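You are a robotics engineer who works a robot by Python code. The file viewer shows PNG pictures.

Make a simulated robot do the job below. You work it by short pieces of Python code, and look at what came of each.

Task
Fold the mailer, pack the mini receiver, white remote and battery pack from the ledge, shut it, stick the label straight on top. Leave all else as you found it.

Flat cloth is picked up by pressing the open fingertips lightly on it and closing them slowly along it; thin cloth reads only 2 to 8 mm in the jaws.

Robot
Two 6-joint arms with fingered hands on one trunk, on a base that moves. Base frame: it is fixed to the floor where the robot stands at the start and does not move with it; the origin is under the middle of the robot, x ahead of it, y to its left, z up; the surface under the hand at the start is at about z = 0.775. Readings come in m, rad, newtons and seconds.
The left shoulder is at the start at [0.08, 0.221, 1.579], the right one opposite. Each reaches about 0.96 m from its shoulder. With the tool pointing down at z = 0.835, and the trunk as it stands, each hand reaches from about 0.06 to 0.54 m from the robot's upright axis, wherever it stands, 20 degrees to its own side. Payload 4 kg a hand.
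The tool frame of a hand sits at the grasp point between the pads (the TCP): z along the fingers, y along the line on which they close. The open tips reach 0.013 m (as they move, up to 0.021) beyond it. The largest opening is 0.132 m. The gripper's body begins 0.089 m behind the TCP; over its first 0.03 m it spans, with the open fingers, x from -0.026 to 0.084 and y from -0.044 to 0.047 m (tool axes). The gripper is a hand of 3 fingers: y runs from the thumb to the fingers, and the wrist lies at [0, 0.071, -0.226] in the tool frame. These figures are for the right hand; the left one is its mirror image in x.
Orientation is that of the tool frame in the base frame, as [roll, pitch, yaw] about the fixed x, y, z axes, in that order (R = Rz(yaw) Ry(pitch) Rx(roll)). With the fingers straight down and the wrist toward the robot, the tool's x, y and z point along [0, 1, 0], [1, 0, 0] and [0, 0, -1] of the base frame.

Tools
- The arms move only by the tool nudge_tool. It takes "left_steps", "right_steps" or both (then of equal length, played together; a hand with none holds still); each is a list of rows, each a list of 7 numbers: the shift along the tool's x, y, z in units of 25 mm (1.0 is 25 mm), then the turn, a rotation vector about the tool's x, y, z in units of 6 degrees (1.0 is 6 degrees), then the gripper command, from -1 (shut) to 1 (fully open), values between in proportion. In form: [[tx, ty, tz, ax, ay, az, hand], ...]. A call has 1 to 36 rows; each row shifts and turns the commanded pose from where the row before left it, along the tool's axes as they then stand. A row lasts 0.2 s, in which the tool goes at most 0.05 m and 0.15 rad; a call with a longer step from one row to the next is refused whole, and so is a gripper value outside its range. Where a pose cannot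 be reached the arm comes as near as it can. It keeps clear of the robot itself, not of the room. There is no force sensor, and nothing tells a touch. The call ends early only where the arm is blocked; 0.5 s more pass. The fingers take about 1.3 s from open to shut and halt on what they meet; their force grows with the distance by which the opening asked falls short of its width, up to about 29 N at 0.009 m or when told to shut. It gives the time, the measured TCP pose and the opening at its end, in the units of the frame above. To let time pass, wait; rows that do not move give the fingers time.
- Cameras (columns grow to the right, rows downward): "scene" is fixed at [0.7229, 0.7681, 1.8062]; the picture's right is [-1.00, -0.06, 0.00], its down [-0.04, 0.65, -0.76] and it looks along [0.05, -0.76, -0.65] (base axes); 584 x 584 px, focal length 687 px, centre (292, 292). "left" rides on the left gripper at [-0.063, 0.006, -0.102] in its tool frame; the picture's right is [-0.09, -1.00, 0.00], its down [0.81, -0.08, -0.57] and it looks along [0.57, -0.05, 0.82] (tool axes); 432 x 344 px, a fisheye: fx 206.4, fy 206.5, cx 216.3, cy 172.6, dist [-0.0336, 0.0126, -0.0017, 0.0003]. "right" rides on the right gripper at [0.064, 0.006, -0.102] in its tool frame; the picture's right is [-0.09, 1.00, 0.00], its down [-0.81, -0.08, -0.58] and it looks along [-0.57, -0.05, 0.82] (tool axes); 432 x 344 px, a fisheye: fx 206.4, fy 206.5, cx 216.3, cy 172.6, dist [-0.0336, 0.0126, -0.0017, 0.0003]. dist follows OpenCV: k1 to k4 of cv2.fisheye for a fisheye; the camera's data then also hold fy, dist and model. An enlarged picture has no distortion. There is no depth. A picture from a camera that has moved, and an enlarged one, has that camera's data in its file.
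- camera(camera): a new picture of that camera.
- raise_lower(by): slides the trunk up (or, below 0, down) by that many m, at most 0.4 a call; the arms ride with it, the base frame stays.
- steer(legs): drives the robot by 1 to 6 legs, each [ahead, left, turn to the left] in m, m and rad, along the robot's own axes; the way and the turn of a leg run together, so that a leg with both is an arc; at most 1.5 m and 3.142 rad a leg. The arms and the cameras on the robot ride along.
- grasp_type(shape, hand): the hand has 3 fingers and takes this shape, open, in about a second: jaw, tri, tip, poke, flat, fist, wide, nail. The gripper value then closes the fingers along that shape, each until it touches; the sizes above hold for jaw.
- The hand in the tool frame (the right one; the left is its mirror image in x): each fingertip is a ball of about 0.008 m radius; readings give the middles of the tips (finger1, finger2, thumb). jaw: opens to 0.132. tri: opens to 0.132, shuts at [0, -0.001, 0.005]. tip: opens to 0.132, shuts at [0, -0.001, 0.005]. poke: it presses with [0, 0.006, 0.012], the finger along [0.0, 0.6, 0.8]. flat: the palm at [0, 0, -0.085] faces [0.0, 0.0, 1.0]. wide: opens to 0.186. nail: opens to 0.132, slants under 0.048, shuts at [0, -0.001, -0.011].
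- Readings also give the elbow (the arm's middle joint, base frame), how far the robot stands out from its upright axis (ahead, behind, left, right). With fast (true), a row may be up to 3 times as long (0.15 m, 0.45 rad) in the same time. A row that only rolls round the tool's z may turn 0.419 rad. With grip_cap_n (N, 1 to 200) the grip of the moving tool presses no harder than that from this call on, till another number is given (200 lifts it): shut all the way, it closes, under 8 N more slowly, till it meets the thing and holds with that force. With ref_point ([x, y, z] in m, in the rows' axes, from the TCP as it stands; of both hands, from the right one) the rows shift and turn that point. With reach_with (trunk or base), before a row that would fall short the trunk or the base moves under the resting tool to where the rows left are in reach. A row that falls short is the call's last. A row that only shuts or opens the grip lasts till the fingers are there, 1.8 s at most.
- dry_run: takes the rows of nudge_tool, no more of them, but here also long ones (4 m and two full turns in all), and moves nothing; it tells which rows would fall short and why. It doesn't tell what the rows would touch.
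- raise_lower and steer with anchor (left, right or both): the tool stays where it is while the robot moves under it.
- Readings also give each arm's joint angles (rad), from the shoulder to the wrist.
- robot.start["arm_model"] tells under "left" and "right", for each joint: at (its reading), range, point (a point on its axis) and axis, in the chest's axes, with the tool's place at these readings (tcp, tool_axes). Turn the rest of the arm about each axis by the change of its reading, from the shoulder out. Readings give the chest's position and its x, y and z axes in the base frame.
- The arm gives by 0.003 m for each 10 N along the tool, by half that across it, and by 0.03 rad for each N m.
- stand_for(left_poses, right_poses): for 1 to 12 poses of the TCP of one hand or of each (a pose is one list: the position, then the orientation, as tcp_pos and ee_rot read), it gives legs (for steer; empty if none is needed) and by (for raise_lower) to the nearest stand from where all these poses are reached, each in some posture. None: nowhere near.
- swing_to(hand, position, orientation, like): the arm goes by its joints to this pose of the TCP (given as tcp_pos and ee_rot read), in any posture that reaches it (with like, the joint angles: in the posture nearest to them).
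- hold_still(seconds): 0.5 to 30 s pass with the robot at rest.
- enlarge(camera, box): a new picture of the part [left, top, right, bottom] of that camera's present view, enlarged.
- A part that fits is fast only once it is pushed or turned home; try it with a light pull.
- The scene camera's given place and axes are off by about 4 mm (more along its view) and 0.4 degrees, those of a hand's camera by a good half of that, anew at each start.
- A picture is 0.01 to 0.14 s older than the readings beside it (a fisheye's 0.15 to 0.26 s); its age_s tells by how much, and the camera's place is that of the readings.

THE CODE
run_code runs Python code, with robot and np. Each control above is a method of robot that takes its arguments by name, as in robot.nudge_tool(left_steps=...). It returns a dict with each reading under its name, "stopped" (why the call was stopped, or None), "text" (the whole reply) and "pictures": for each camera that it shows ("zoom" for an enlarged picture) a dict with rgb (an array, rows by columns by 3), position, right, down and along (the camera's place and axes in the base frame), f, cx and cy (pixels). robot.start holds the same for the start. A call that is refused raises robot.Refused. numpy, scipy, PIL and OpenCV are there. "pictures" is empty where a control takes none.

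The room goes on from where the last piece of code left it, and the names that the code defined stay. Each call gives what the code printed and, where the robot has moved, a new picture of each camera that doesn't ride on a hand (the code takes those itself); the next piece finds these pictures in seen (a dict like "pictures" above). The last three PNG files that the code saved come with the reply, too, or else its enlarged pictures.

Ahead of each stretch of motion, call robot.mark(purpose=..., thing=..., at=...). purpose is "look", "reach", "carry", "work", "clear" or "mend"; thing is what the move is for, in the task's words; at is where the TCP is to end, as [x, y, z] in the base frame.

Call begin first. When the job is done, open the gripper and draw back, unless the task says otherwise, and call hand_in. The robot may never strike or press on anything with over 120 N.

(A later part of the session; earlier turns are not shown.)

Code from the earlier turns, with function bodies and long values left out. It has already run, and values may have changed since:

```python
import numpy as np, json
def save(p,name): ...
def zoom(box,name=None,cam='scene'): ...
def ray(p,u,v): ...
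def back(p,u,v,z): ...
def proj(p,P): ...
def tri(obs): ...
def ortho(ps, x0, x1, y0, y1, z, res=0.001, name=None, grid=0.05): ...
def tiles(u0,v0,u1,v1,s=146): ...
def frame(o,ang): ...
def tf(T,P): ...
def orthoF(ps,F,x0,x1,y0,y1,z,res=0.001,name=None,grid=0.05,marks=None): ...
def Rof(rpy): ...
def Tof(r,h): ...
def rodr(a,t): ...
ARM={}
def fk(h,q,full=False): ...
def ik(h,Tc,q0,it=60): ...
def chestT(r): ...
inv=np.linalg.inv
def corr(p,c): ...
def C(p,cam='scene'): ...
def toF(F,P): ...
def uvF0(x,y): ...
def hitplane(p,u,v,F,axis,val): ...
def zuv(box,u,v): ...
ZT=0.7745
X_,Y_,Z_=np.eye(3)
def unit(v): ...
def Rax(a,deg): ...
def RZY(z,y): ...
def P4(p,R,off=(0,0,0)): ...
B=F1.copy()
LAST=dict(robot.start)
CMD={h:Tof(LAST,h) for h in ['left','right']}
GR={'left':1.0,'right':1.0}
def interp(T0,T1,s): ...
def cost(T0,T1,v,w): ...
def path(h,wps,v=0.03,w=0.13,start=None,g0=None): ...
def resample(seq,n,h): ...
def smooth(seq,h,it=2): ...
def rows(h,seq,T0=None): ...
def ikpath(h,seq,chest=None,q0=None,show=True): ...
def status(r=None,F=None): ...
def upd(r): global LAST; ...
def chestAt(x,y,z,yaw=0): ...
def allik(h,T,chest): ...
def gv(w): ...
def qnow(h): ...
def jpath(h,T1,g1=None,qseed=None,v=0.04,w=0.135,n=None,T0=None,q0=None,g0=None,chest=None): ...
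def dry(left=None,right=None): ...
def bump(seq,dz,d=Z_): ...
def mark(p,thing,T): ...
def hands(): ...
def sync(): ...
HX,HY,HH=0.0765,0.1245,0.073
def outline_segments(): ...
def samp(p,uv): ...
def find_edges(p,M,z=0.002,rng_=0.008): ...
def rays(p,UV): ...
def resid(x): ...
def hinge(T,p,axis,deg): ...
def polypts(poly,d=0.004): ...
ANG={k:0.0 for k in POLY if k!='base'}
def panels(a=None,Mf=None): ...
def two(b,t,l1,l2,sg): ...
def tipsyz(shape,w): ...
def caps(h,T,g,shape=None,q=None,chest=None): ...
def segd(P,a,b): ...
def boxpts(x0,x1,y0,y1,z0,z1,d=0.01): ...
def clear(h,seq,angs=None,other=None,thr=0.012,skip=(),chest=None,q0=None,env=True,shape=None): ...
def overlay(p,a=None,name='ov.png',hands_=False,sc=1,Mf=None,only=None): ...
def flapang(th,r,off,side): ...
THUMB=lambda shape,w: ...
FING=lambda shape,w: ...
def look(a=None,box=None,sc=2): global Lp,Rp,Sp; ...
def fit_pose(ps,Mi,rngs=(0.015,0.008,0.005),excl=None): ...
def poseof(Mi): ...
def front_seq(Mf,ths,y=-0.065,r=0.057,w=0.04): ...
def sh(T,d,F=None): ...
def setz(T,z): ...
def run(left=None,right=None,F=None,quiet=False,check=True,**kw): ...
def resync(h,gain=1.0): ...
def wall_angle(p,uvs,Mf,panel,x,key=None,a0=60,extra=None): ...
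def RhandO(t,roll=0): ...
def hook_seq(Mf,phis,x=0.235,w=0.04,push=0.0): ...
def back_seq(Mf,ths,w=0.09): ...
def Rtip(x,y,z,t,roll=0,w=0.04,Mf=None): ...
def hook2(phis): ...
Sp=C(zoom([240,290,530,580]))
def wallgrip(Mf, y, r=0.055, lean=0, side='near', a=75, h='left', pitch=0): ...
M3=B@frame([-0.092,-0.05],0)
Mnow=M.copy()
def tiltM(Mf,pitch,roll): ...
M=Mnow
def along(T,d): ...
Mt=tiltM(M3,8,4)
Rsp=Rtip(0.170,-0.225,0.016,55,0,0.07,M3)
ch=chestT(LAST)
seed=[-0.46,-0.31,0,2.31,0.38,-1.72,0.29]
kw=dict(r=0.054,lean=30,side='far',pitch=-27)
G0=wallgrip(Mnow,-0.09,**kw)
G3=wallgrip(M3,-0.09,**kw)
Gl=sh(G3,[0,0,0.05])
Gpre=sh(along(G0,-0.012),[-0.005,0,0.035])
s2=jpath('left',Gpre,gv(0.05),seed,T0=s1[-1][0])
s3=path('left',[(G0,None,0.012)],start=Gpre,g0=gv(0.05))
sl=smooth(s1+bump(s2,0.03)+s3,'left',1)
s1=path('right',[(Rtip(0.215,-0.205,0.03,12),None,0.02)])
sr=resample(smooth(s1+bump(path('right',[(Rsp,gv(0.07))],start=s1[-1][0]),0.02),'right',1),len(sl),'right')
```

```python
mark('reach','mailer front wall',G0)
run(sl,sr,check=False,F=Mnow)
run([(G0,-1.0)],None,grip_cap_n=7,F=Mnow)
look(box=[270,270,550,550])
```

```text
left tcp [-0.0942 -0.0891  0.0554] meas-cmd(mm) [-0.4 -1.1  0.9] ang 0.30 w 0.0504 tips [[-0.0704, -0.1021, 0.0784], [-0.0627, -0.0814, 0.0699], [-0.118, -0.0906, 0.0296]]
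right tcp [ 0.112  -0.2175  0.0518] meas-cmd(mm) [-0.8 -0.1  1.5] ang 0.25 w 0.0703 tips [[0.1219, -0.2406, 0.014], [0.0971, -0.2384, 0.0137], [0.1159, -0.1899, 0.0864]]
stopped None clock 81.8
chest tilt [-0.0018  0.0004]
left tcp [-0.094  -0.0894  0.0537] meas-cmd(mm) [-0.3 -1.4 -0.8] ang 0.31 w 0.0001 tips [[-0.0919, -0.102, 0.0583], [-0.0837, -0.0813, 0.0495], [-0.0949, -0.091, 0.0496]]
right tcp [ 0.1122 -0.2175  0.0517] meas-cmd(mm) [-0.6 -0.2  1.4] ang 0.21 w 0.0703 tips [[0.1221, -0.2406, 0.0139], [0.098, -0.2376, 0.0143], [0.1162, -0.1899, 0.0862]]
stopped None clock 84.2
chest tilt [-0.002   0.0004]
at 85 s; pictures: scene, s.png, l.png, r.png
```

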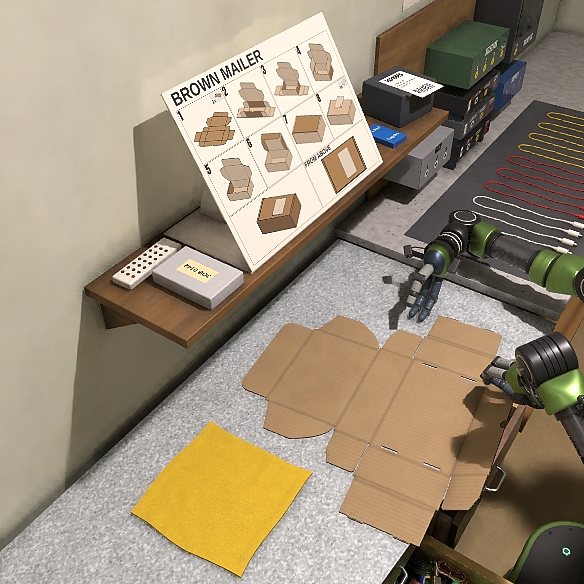

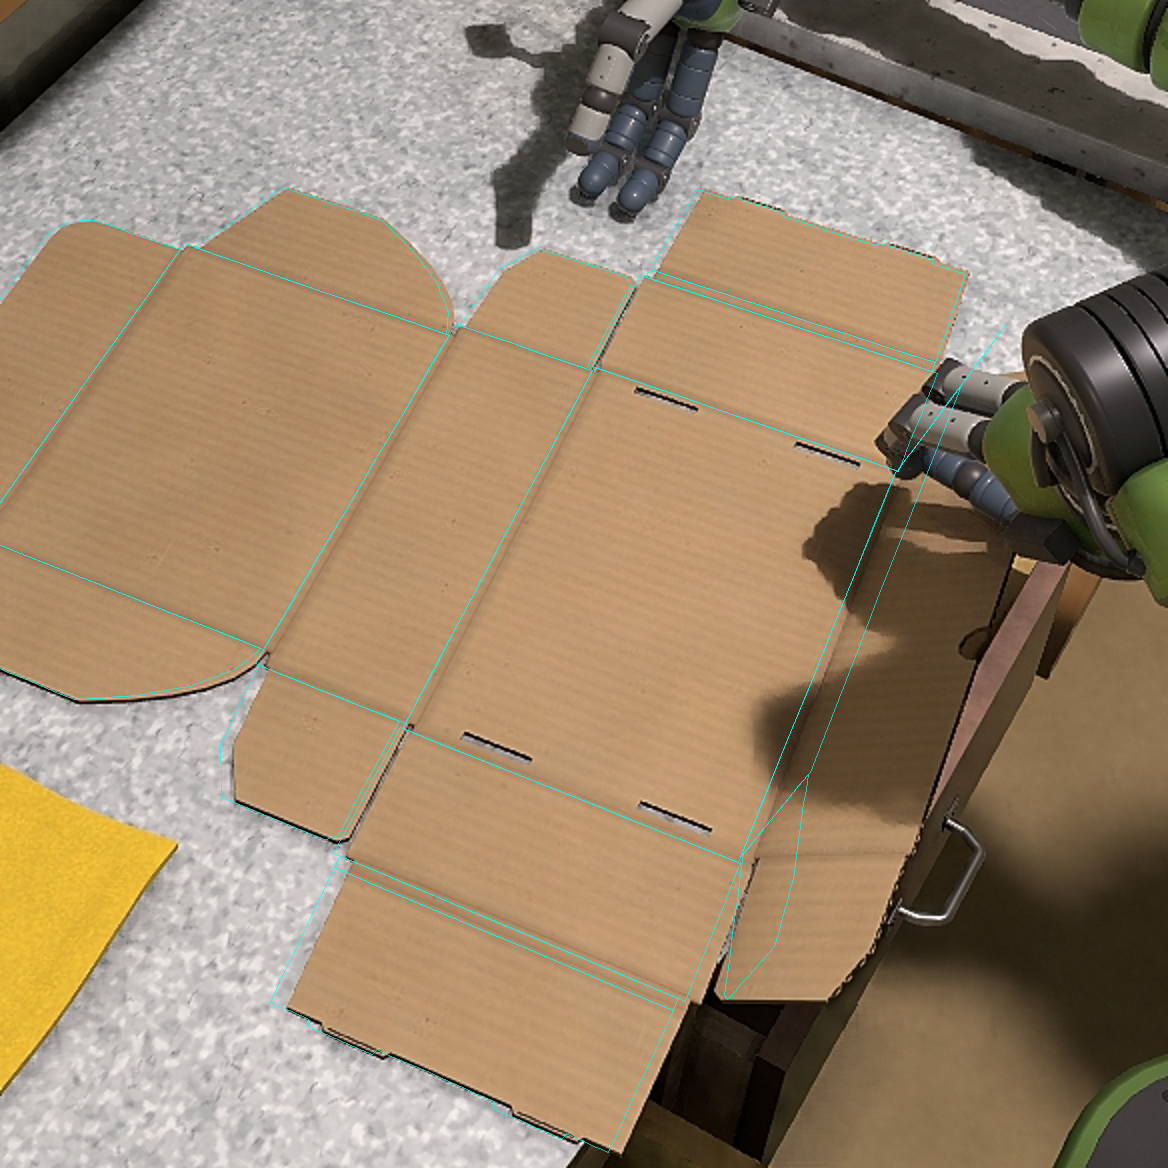

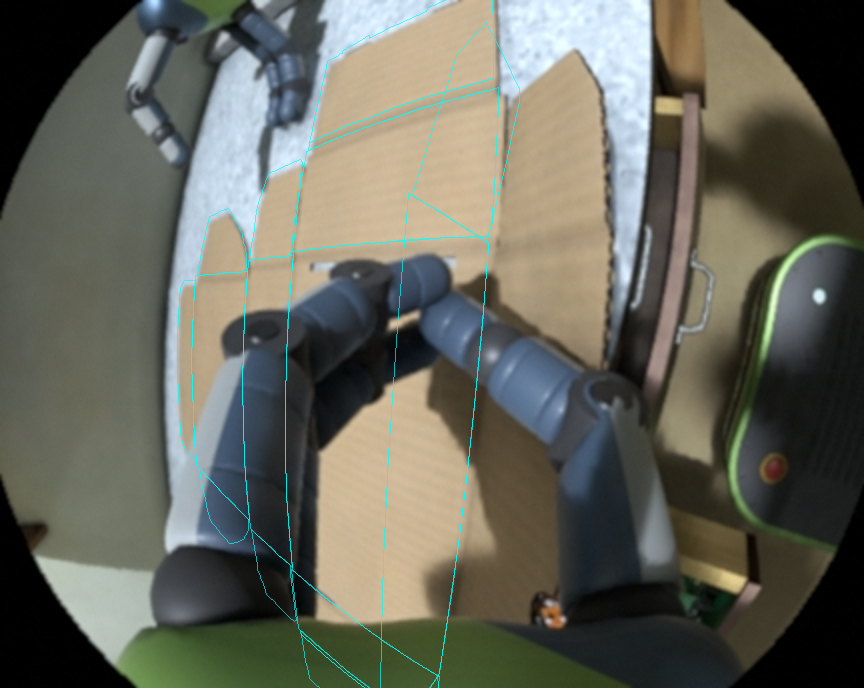

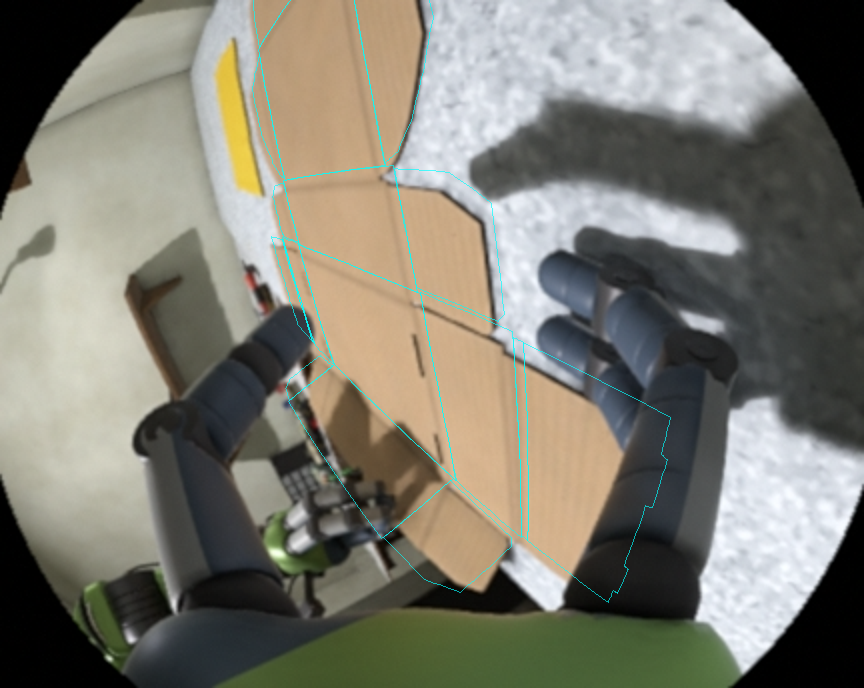

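```python
Gup=sh(G0,[-0.03,0,0.062]);Gup[:3,:3]=B[:3,:3]@Rax(Y_,-8)@B[:3,:3].T@G0[:3,:3]
sl=smooth(path('left',[(interp(G0,sh(Gup,[0.03,0,0.0]),0.8),gv(0.01),0.018),(Gup,gv(0.05),0.018)]),'left',1)
ikpath('left',sl)
mark('mend','mailer front wall',Gup)
run(sl,None,F=Mnow,grip_cap_n=200)
look(box=[270,270,550,550])
```

```text
left 5 rows; max err 0.0000 margins [1.22 0.81 0.04 2.54 0.17 2.5 ] maxstep 0.05 q_end [-0.65 -0.34  0.    2.53  0.23 -1.82  0.5 ]
left tcp [-0.1219 -0.0848  0.1176] meas-cmd(mm) [ 1.6 -0.6  1.1] ang 0.07 w 0.0497 tips [[-0.1016, -0.097, 0.1443], [-0.0921, -0.0757, 0.1366], [-0.141, -0.0874, 0.0891]]
right tcp [ 0.1122 -0.2175  0.0516] meas-cmd(mm) [-0.6 -0.2  1.3] ang 0.21 w 0.0703 tips [[0.1221, -0.2406, 0.0138], [0.098, -0.2376, 0.0142], [0.1162, -0.1899, 0.0861]]
stopped None clock 87.1
chest tilt [-0.0019  0.0003]
at 87 s; pictures: scene, s.png, l.png, r.png
```

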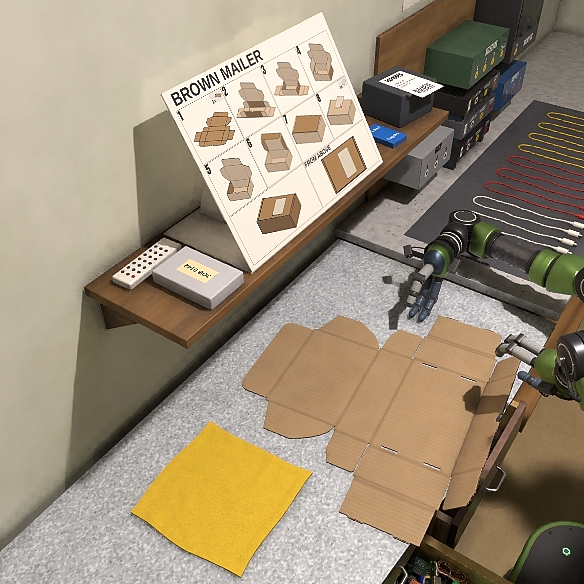

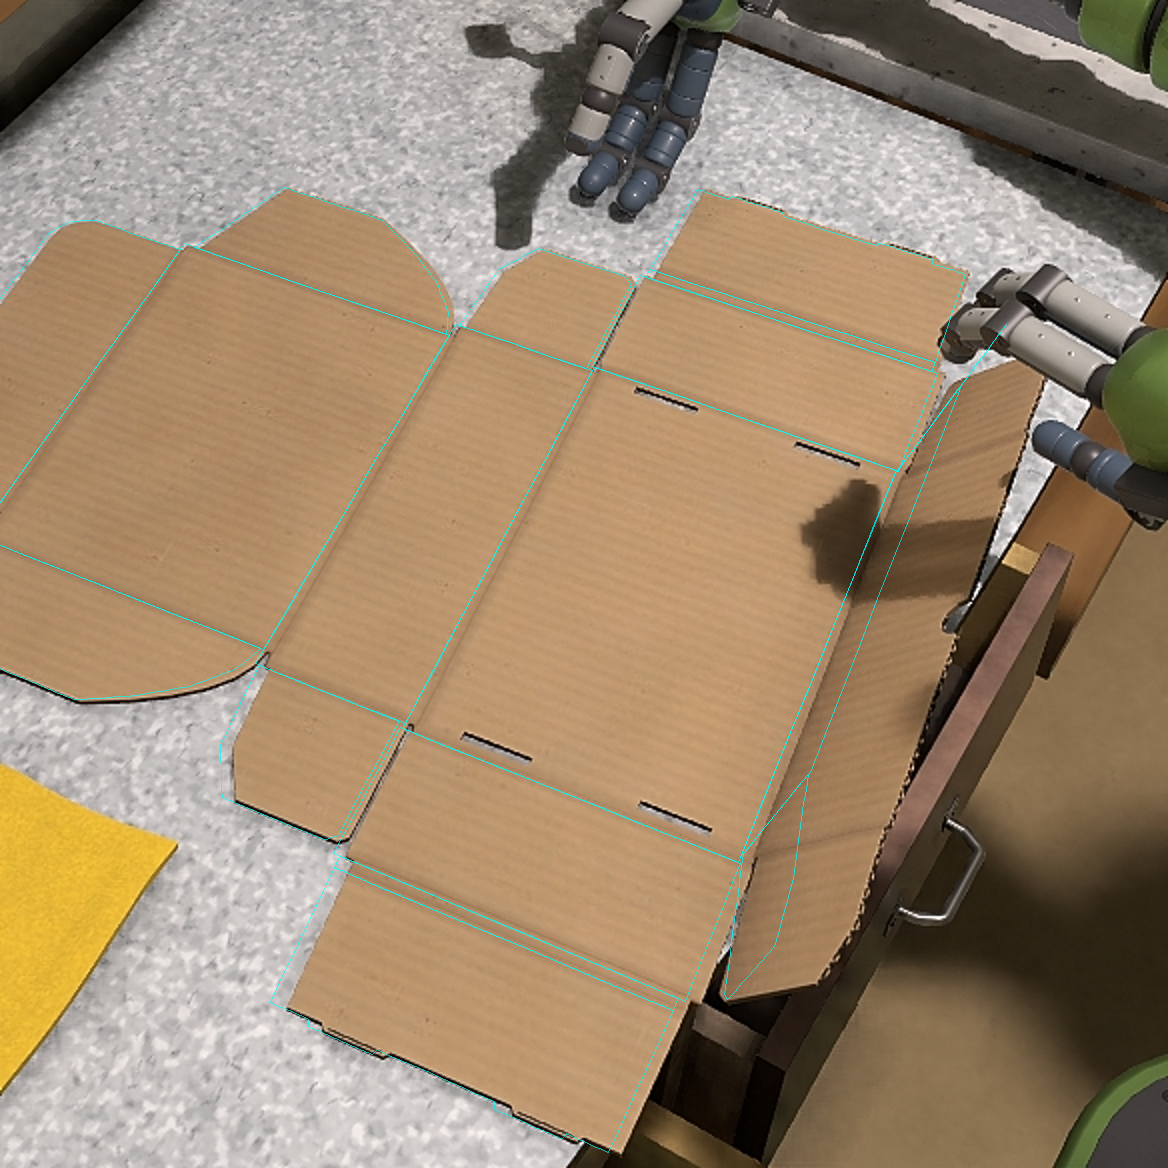

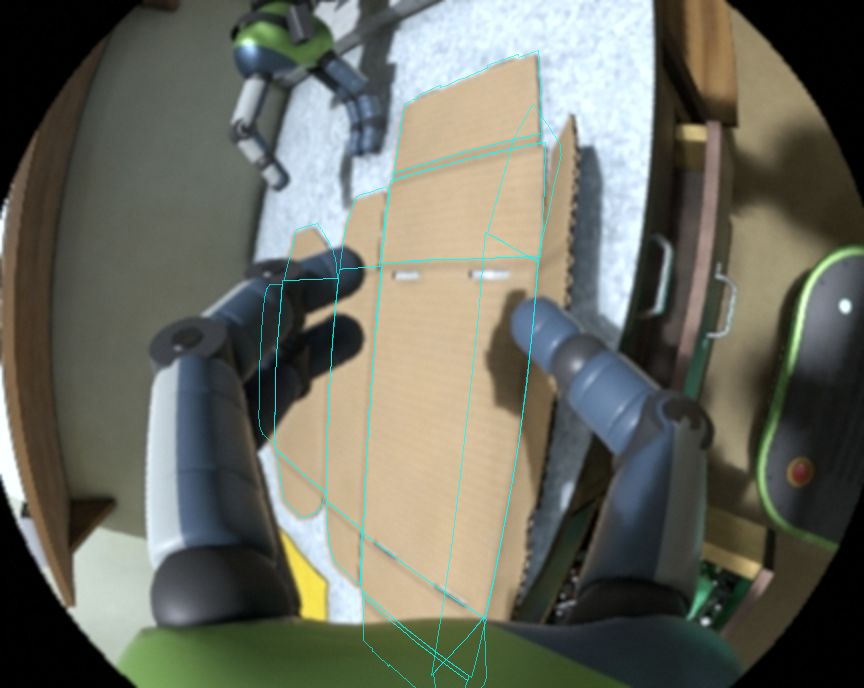

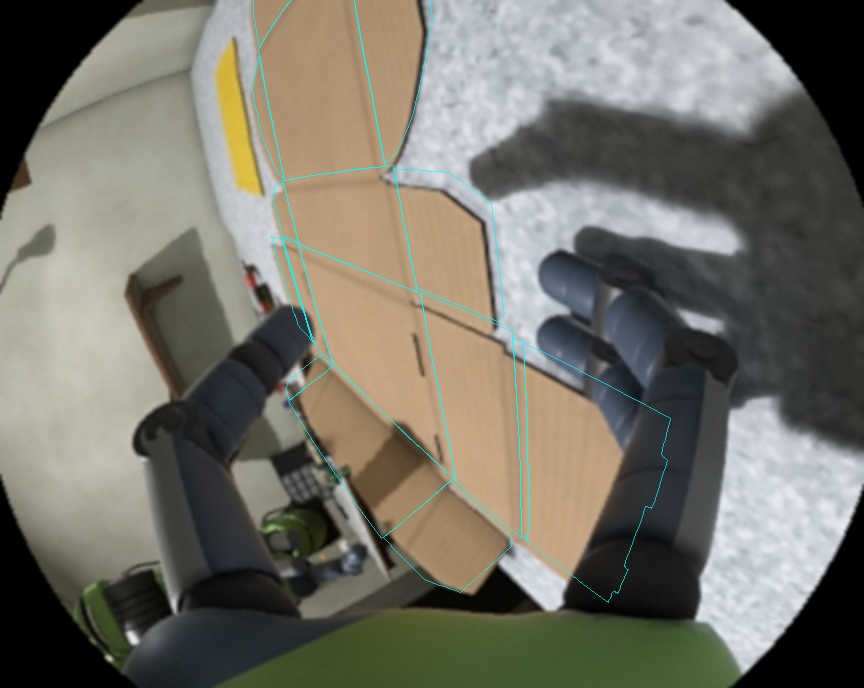

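```python
M=fit_pose([Sp],M,rngs=(0.01,0.005),excl=lambda q:q[0]<-0.078);M[2,3]=ZT-0.0005;Mnow=M.copy()
a=wall_angle(Sp,np.array([(897,825),(925,725),(1000,520)])/2,M,'front',-0.1495,a0=45);print(a)
ANG.update(front=a,feL=-8,feR=-8)
kw=dict(r=0.054,lean=25,side='far',pitch=0,a=a)
M3[2,3]=M[2,3]
G0=wallgrip(Mnow,-0.09,**kw);G3=wallgrip(M3,-0.09,**kw);Gl=sh(G3,[0,0,0.05])
for G in (G0,Gl,G3): print(ik('left',inv(chestT(LAST))@G,seed,200))
Gpre=along(G0,-0.04)
sl=path('left',[(Gpre,None,0.015),(G0,None,0.012)])
clear('left',sl,thr=0.025)
print(robot.dry_run(left_steps=rows('left',sl+[(Gl,-1),(G3,-1)]))['text'])
overlay(Lp,name='l.png',sc=2)
```

```text
fit n 49 rms 0.63 (array([-0.0665, -0.0487,  0.001 ]), np.float64(7.74))
47.34541419070843
(array([-0.6682, -0.3156,  0.    ,  2.3368,  0.2338, -1.775 ,  0.5937]), np.float64(4.46397373121038e-07))
(array([-0.6488, -0.3611,  0.    ,  2.5283,  0.2836, -1.95  ,  0.4975]), np.float64(1.6118885064237183e-06))
(array([-0.6492, -0.4274,  0.    ,  2.4142,  0.2686, -1.7762,  0.4466]), np.float64(4.670133769539673e-07))
left 8 rows; max err 0.0000 margins [1.17 0.78 0.05 2.63 0.17 2.37] maxstep 0.03 q_end [-0.67 -0.32  0.    2.34  0.23 -1.78  0.59]
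  ttip-front 20@1; ftip-front 24@7
every row is in reach
left fingertips at the last pose, as now bent (base frame): [[0.366, -0.132, 0.838], [0.383, -0.117, 0.831], [0.332, -0.098, 0.79]]
at 87 s; pictures: scene, l.png
```

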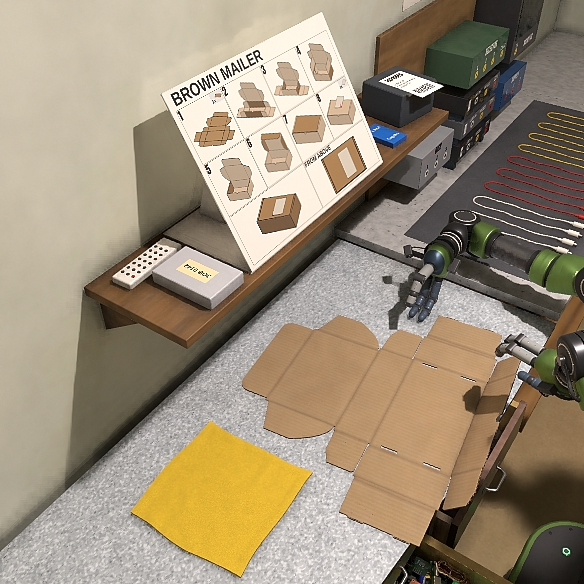

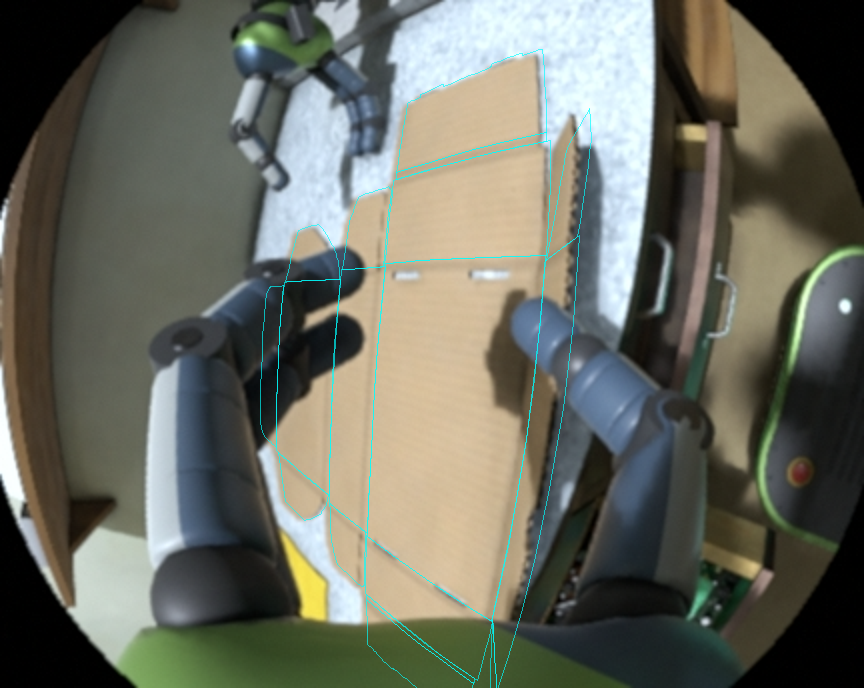

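```python
mark('reach','mailer front wall',G0)
run(sl+[(G0,-1.0)],None,grip_cap_n=12,F=Mnow)
mark('carry','mailer',Gl)
if True:
    sl=smooth(path('left',[(sh(interp(G0,G3,0.25),[0,0,0.02]),None,0.012),(Gl,None,0.012)]),'left',1)
    run(sl,None,F=M3)
M=M3.copy();look(box=[270,270,550,550])
```

```text
left tcp [-0.1169 -0.0884  0.041 ] meas-cmd(mm) [-0.6 -0.1 -0.7] ang 0.12 w 0.0026 tips [[-0.1132, -0.1009, 0.0469], [-0.1029, -0.0798, 0.0399], [-0.1206, -0.09, 0.0345]]
right tcp [ 0.1157 -0.2181  0.0521] meas-cmd(mm) [-0.5 -0.2  1.3] ang 0.21 w 0.0703 tips [[0.1255, -0.2413, 0.0143], [0.1014, -0.2382, 0.0147], [0.1199, -0.1905, 0.0866]]
stopped None clock 91.5
chest tilt [-0.002   0.0004]
left tcp [-0.1158 -0.0882  0.0911] meas-cmd(mm) [ 0.5  0.2 -0.6] ang 0.08 w 0.0016 tips [[-0.109, -0.1012, 0.097], [-0.1041, -0.0796, 0.0889], [-0.1195, -0.0898, 0.0846]]
right tcp [ 0.1695 -0.1992  0.0522] meas-cmd(mm) [-0.5 -0.2  1.4] ang 0.21 w 0.0703 tips [[0.1822, -0.2208, 0.0144], [0.1579, -0.2209, 0.0148], [0.1698, -0.1713, 0.0867]]
stopped None clock 93.3
chest tilt [-0.0019  0.0003]
at 93 s; pictures: scene, s.png, l.png, r.png
```

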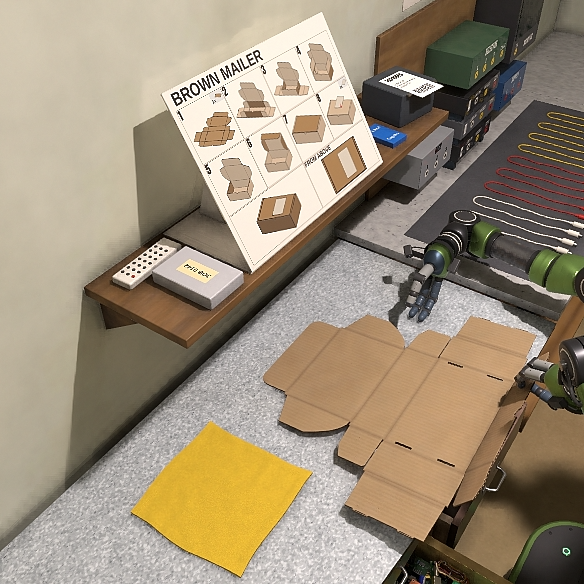

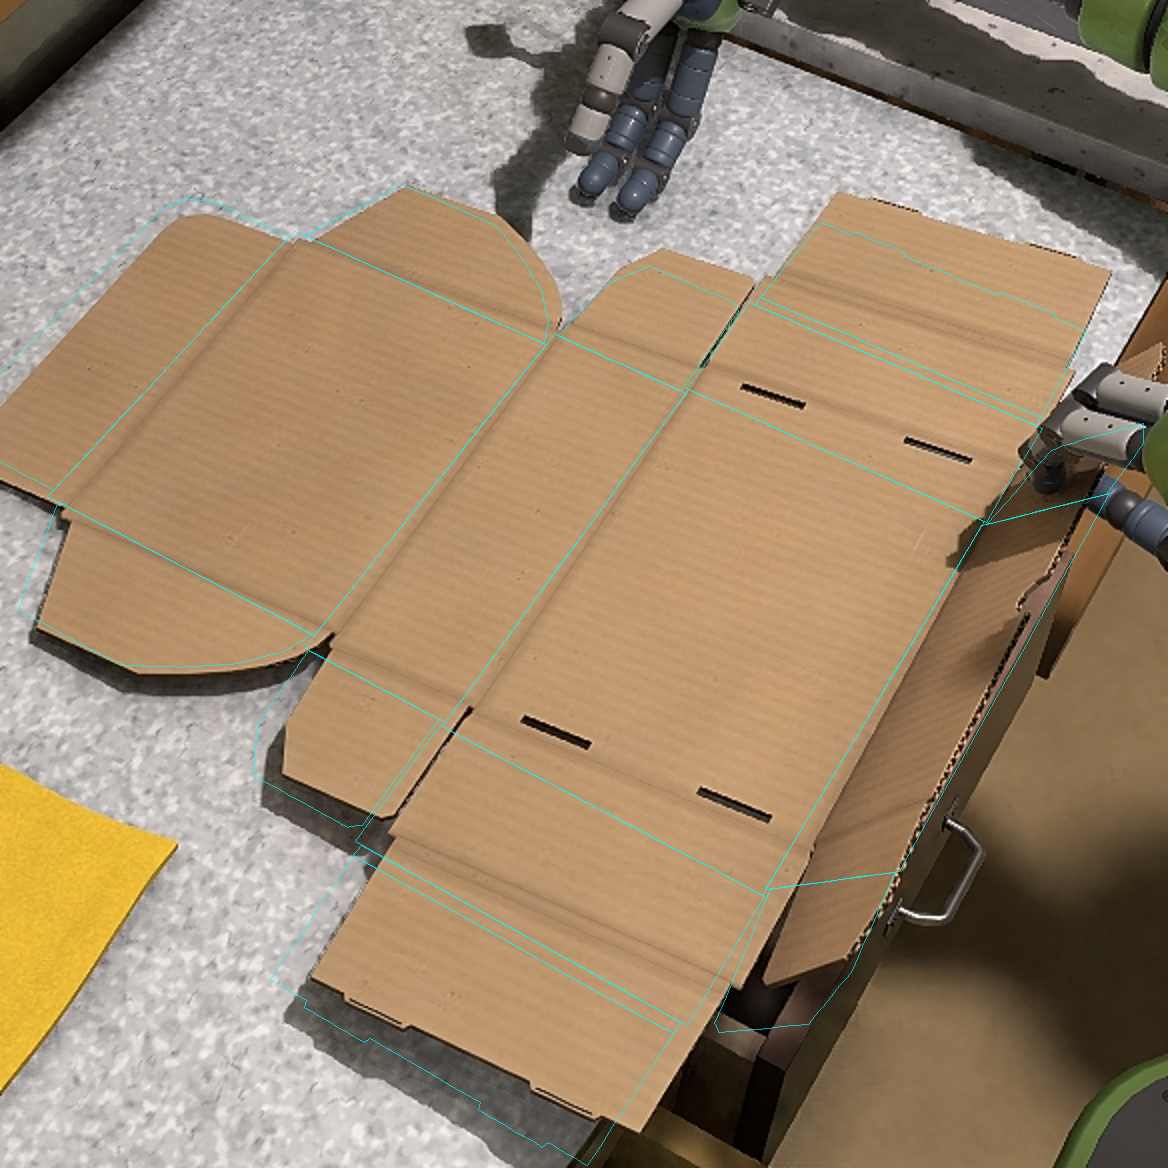

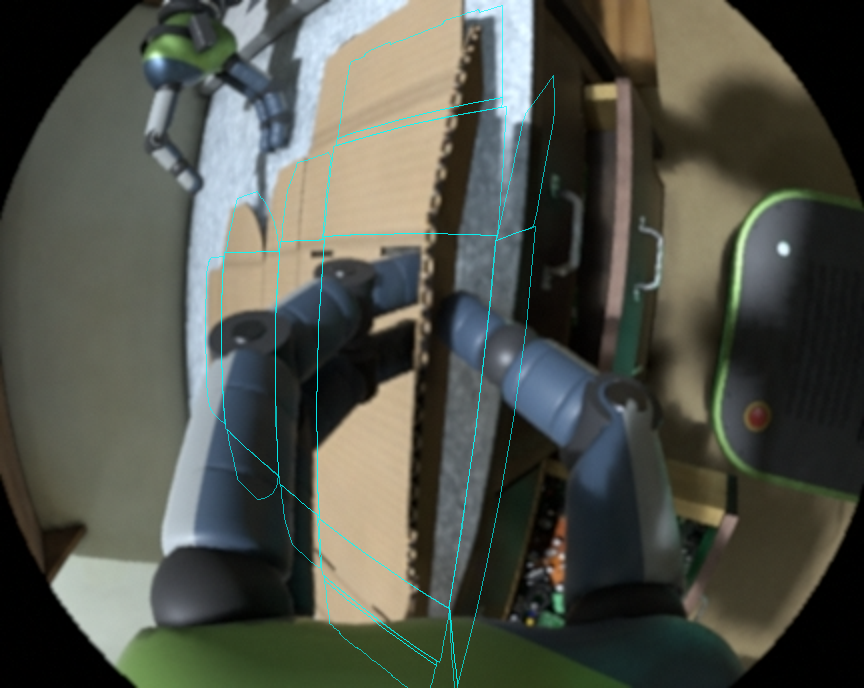

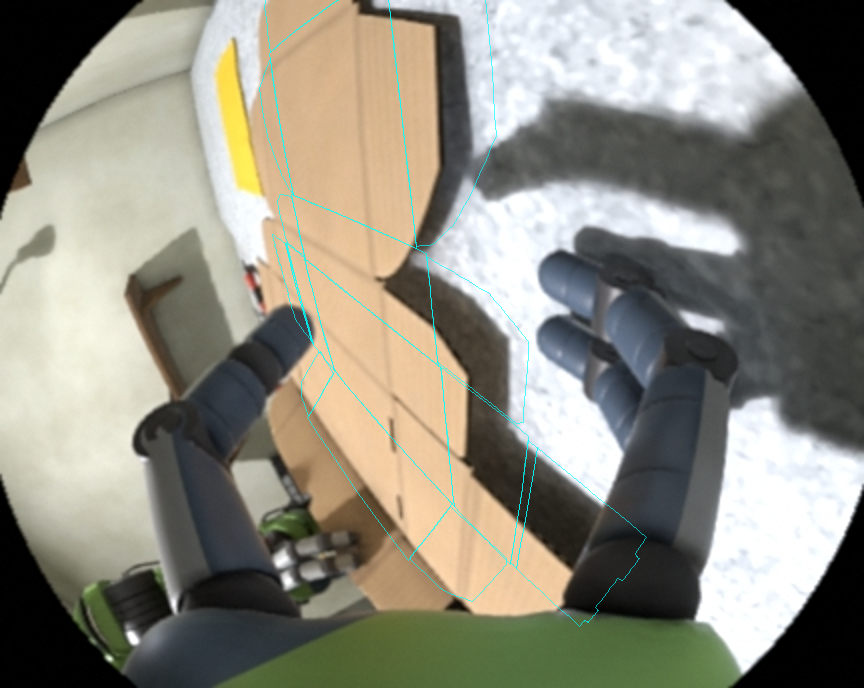

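```python
for nm,a_,b_ in [('notch',(560,331),(385,278)),('dust corner',(498,213),(441,165)),('dust far',(407,187),(436,26)),('ear corner',(662,249),(468,378)),('slot',(773,396),(393,435))]:
    X,res=tri([(Sp,a_[0]/2,a_[1]/2),(Rp,b_[0]/2,b_[1]/2)]);print(nm,toF(M3,X),res)
```

```text
notch [ 0.1394 -0.1079  0.0191] [0.0018 0.0018]
dust corner [ 0.2057 -0.1666  0.0191] [0.0023 0.0023]
dust far [ 0.2582 -0.1628  0.0129] [0.0019 0.0019]
ear corner [ 0.1222 -0.184   0.0255] [0.0012 0.0012]
slot [ 0.0304 -0.1113  0.0341] [0.0004 0.0004]
at 93 s; pictures: none, as the robot has not moved
```

```python
def about(T,F,p,axis,deg):
    return hinge(F,p,axis,deg)@inv(F)@T
Gl2=about(Gl,M3,[0,0.09,0.03],X_,-5)
sl=path('left',[(Gl2,None,0.006)])
Rin=Rtip(0.160,-0.093,0.0135,55,0,0.07,M3)
sr=[(CMD['right'],GR['right'])]*2+path('right',[(Rtip(0.162,-0.20,0.0135,55,0,0.07,M3),None,0.015),(Rin,None,0.016)])
sl+=[sl[-1]]*(len(sr)-len(sl))
sl+=path('left',[(sh(G3,[0,0,-0.001]),None,0.013)],start=Gl2)
ikpath('left',sl);ikpath('right',sr)
t=robot.dry_run(left_steps=rows('left',sl),right_steps=rows('right',sr+sr[-1:]*(len(sl)-len(sr))))['text'];print(t)
if t.startswith('every'):
    mark('work','mailer lid',Rin)
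    run(sl,sr,F=M3,check=False)
    look(box=[270,270,550,550])
```

```text
left 17 rows; max err 0.0020 margins [1.22 0.72 0.   2.48 0.07 2.52] maxstep 0.03 q_end [-0.65 -0.43  0.    2.41  0.27 -1.77  0.45]
right 11 rows; max err 0.0000 margins [1.66 1.58 0.78 1.2  0.22 1.46] maxstep 0.03 q_end [-0.04  0.42  0.    1.12  1.66 -1.54  1.54]
left hand would fall short: row 3 (row 3: joint 3 at its end (1 is at the shoulder); short by 0.004 m and 0.017 rad; another posture of the arm reaches the last pose; with reach_with the robot looks for a place from which the rows are in reach)
left fingertips at the last pose, as now bent (base frame): [[0.351, -0.123, 0.821], [0.367, -0.107, 0.812], [0.349, -0.108, 0.808]]
right fingertips at the last pose, as now bent (base frame): [[0.599, -0.256, 0.785], [0.578, -0.244, 0.785], [0.614, -0.208, 0.857]]
at 93 s; pictures: scene
```

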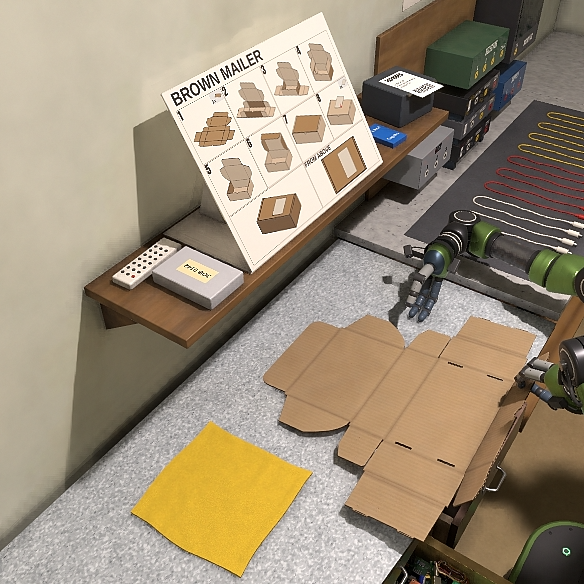

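```python
Gl2=sh(about(Gl,M3,[-0.116,-0.088,0.09],X_,-6),[0.003,0,0.005])
sl=path('left',[(Gl2,None,0.003)],w=0.04)
sl+=[sl[-1]]*(len(sr)-len(sl))
sl+=path('left',[(sh(G3,[0,0,-0.001]),None,0.012)],start=Gl2)
ikpath('left',sl)
t=robot.dry_run(left_steps=rows('left',sl),right_steps=rows('right',sr+sr[-1:]*(len(sl)-len(sr))))['text'];print(t)
if t.startswith('every'):
    mark('work','mailer lid',Rin)
    run(sl,sr,F=M3,check=False)
    look(box=[270,270,550,550])
```

```text
left 16 rows; max err 0.0000 margins [1.22 0.72 0.03 2.48 0.08 2.52] maxstep 0.03 q_end [-0.65 -0.43  0.    2.41  0.27 -1.77  0.45]
every row is in reach
left fingertips at the last pose, as now bent (base frame): [[0.351, -0.123, 0.821], [0.367, -0.107, 0.812], [0.349, -0.108, 0.808]]
right fingertips at the last pose, as now bent (base frame): [[0.599, -0.256, 0.785], [0.578, -0.244, 0.785], [0.614, -0.208, 0.857]]
left tcp [-0.1174 -0.0896  0.0425] meas-cmd(mm) [-1.2 -1.3  1.8] ang 0.38 w 0.0036 tips [[-0.1116, -0.1017, 0.0502], [-0.1056, -0.0803, 0.0416], [-0.1211, -0.0913, 0.036]]
right tcp [ 0.1603 -0.0677  0.0504] meas-cmd(mm) [ 0.3 -0.7  2.6] ang 0.48 w 0.0701 tips [[0.1732, -0.0893, 0.0126], [0.1485, -0.0885, 0.0132], [0.1605, -0.0398, 0.0849]]
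stopped None clock 97.1
chest tilt [-0.0009 -0.0002]
at 97 s; pictures: scene, s.png, l.png, r.png
```

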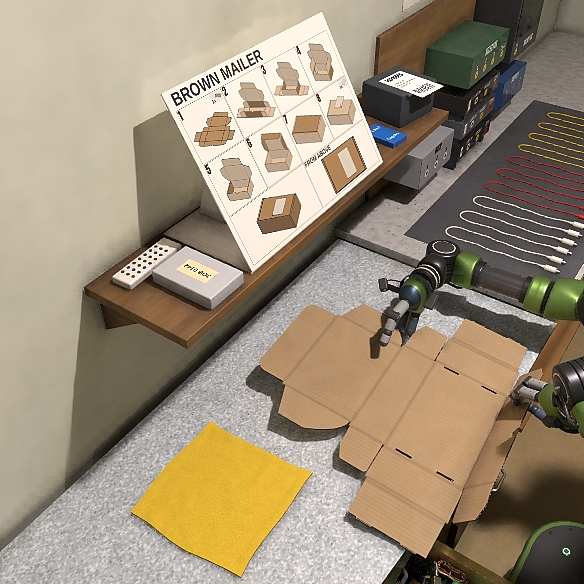

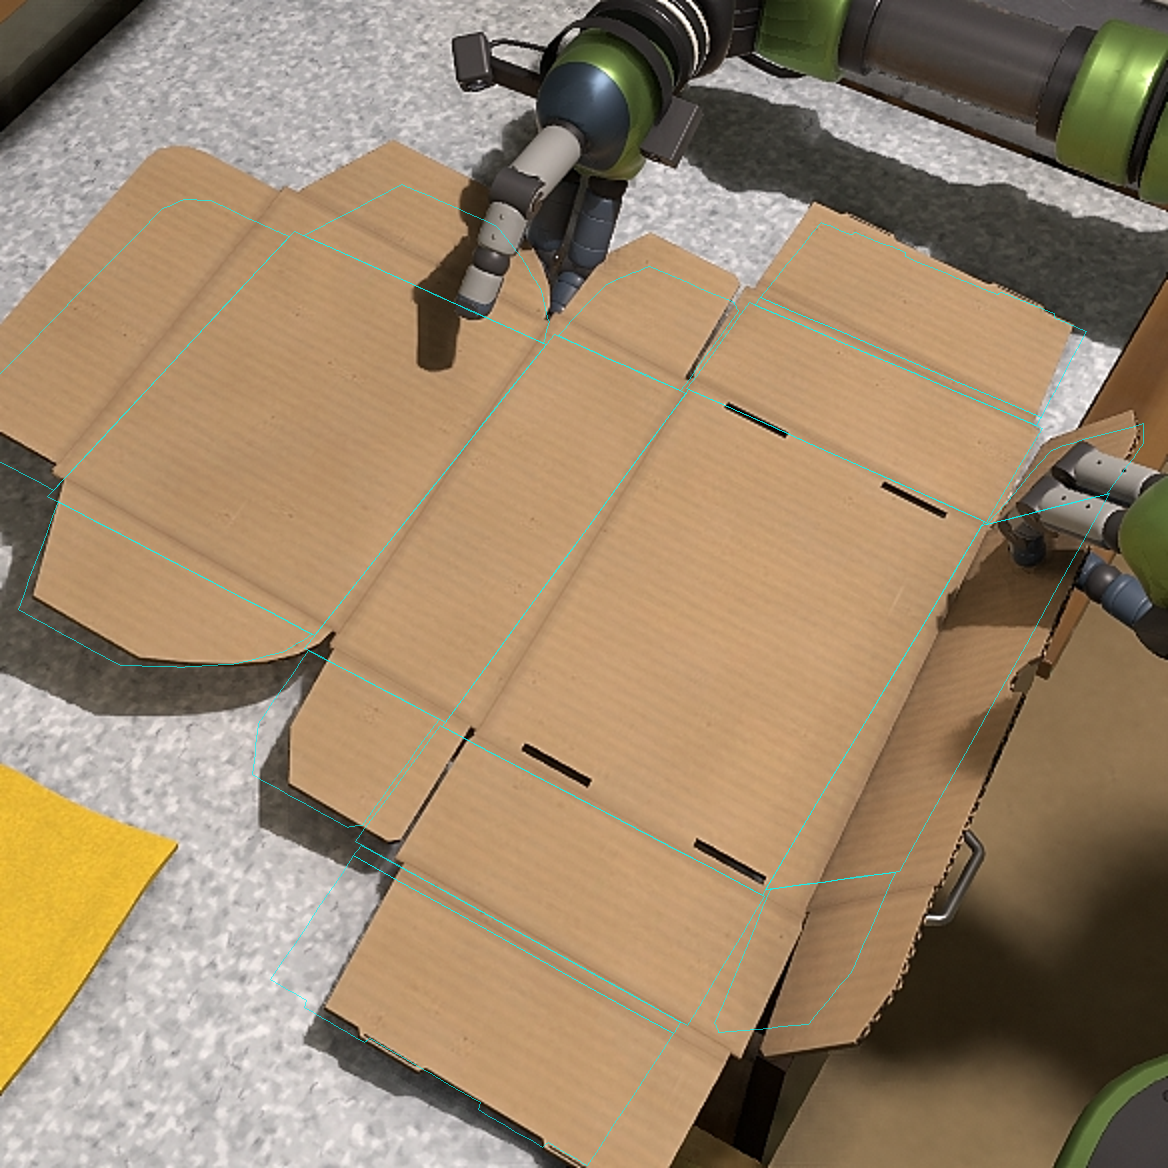

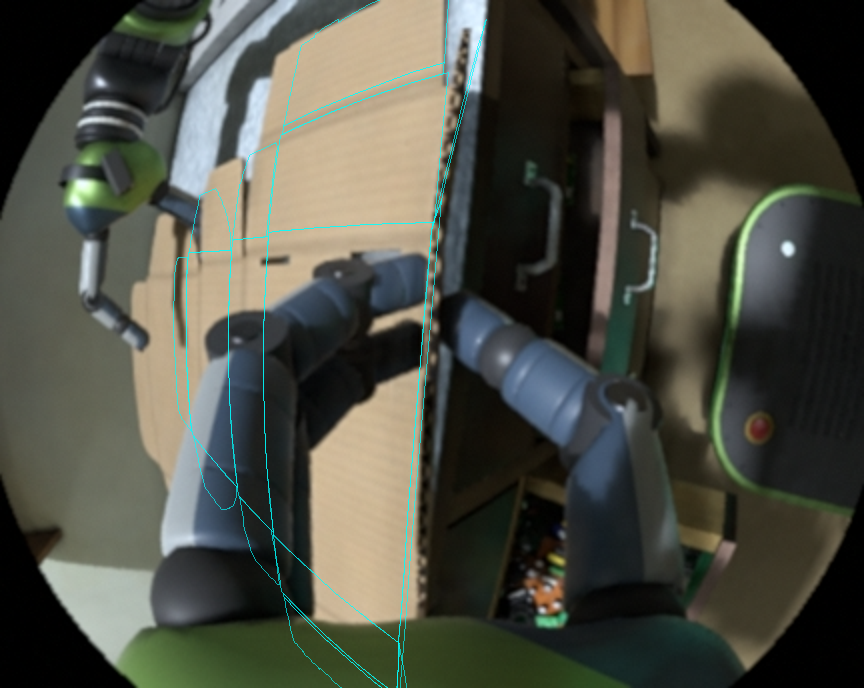

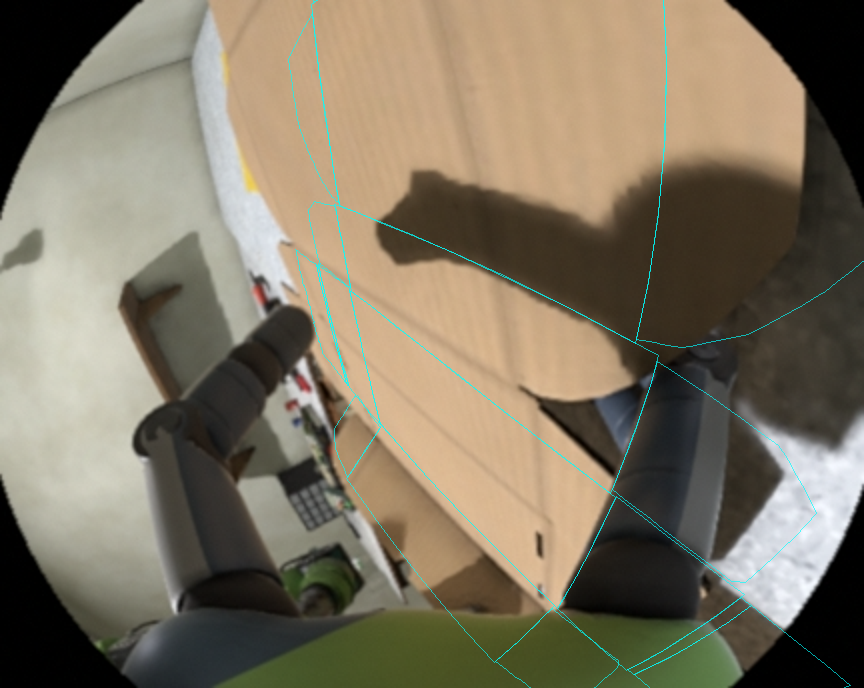

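```python
A_=toF(B,back(Sp,805/2,915/2,ZT+0.003));B_=toF(B,back(Sp,988/2,527/2,ZT+0.003));d=A_-B_;yaw=np.arctan2(-d[0],d[1]);c=(A_+B_)/2+HX*np.array([np.cos(yaw),np.sin(yaw),0])
print(A_,B_,np.linalg.norm(d),np.degrees(yaw),c)
M=B@frame(c[:2],yaw);M[2,3]=ZT-0.0005
RLo=Rax(X_,2.4)@Rax(Y_,-32)@RZY(-Z_,Y_)
Lfloor=M@P4([-0.010,-0.012,0.0105],RLo,THUMB('jaw',0.132))
T=CMD['left']
s1=[(T,gv(0.045))]+path('left',[(along(T,-0.036),gv(0.05),0.018)],g0=gv(0.045))
Tv=sh(along(T,-0.036),[0.0,0.03,0.055]);Tv[:3,:3]=interp(T,Lfloor,0.3)[:3,:3]
s2=path('left',[(Tv,gv(0.06),0.025)],start=s1[-1][0],g0=gv(0.05))
s3=jpath('left',sh(Lfloor,[-0.008,0,0.06]),1.0,[-0.08,-0.35,0,2.2,0.6,-1.25,1.5],T0=Tv,g0=gv(0.06))
s4=path('left',[(sh(Lfloor,[0,0,0.012]),None,0.016),(sh(Lfloor,[0,0,-0.007]),None,0.006)],start=s3[-1][0],g0=1.0)
sl=s1[:1]+smooth(s1+s2+bump(s3,0.01)+s4,'left',1)[1:]
clear('left',sl[2:],thr=0.025,other=(CMD['right'],GR['right']))
print(robot.dry_run(left_steps=rows('left',sl))['text'])
```

```text
[-0.1877  0.0759  0.003 ] [-0.1718 -0.169   0.003 ] 0.24540623993408553 3.7233800855374715 [-0.1034 -0.0416  0.003 ]
left 22 rows; max err 0.0538 margins [1.22 0.64 0.   2.23 0.2  1.42] maxstep 0.12 q_end [-0.03 -0.43  0.    2.3   0.63 -1.33  1.47]
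  ftip-table -6@21; ttip-table -5@21; ftip-outL -5@21; ttip-base -4@21; ftip-base 5@21; f2-table 7@21; f2-outL 8@21; f2-base 8@21; t2-table 12@21; t2-base 12@21; ttip-front 22@1
left hand would fall short: row 5, 6, 7 (row 5: joint 3 at its end (1 is at the shoulder); short by 0.017 m and 0.122 rad; another posture of the arm reaches the last pose; with reach_with the robot looks for a place from which the rows are in reach)
left fingertips at the last pose, as now bent (base frame): [[0.525, -0.016, 0.787], [0.507, -0.007, 0.775], [0.508, -0.025, 0.781]]
at 97 s; pictures: scene
```

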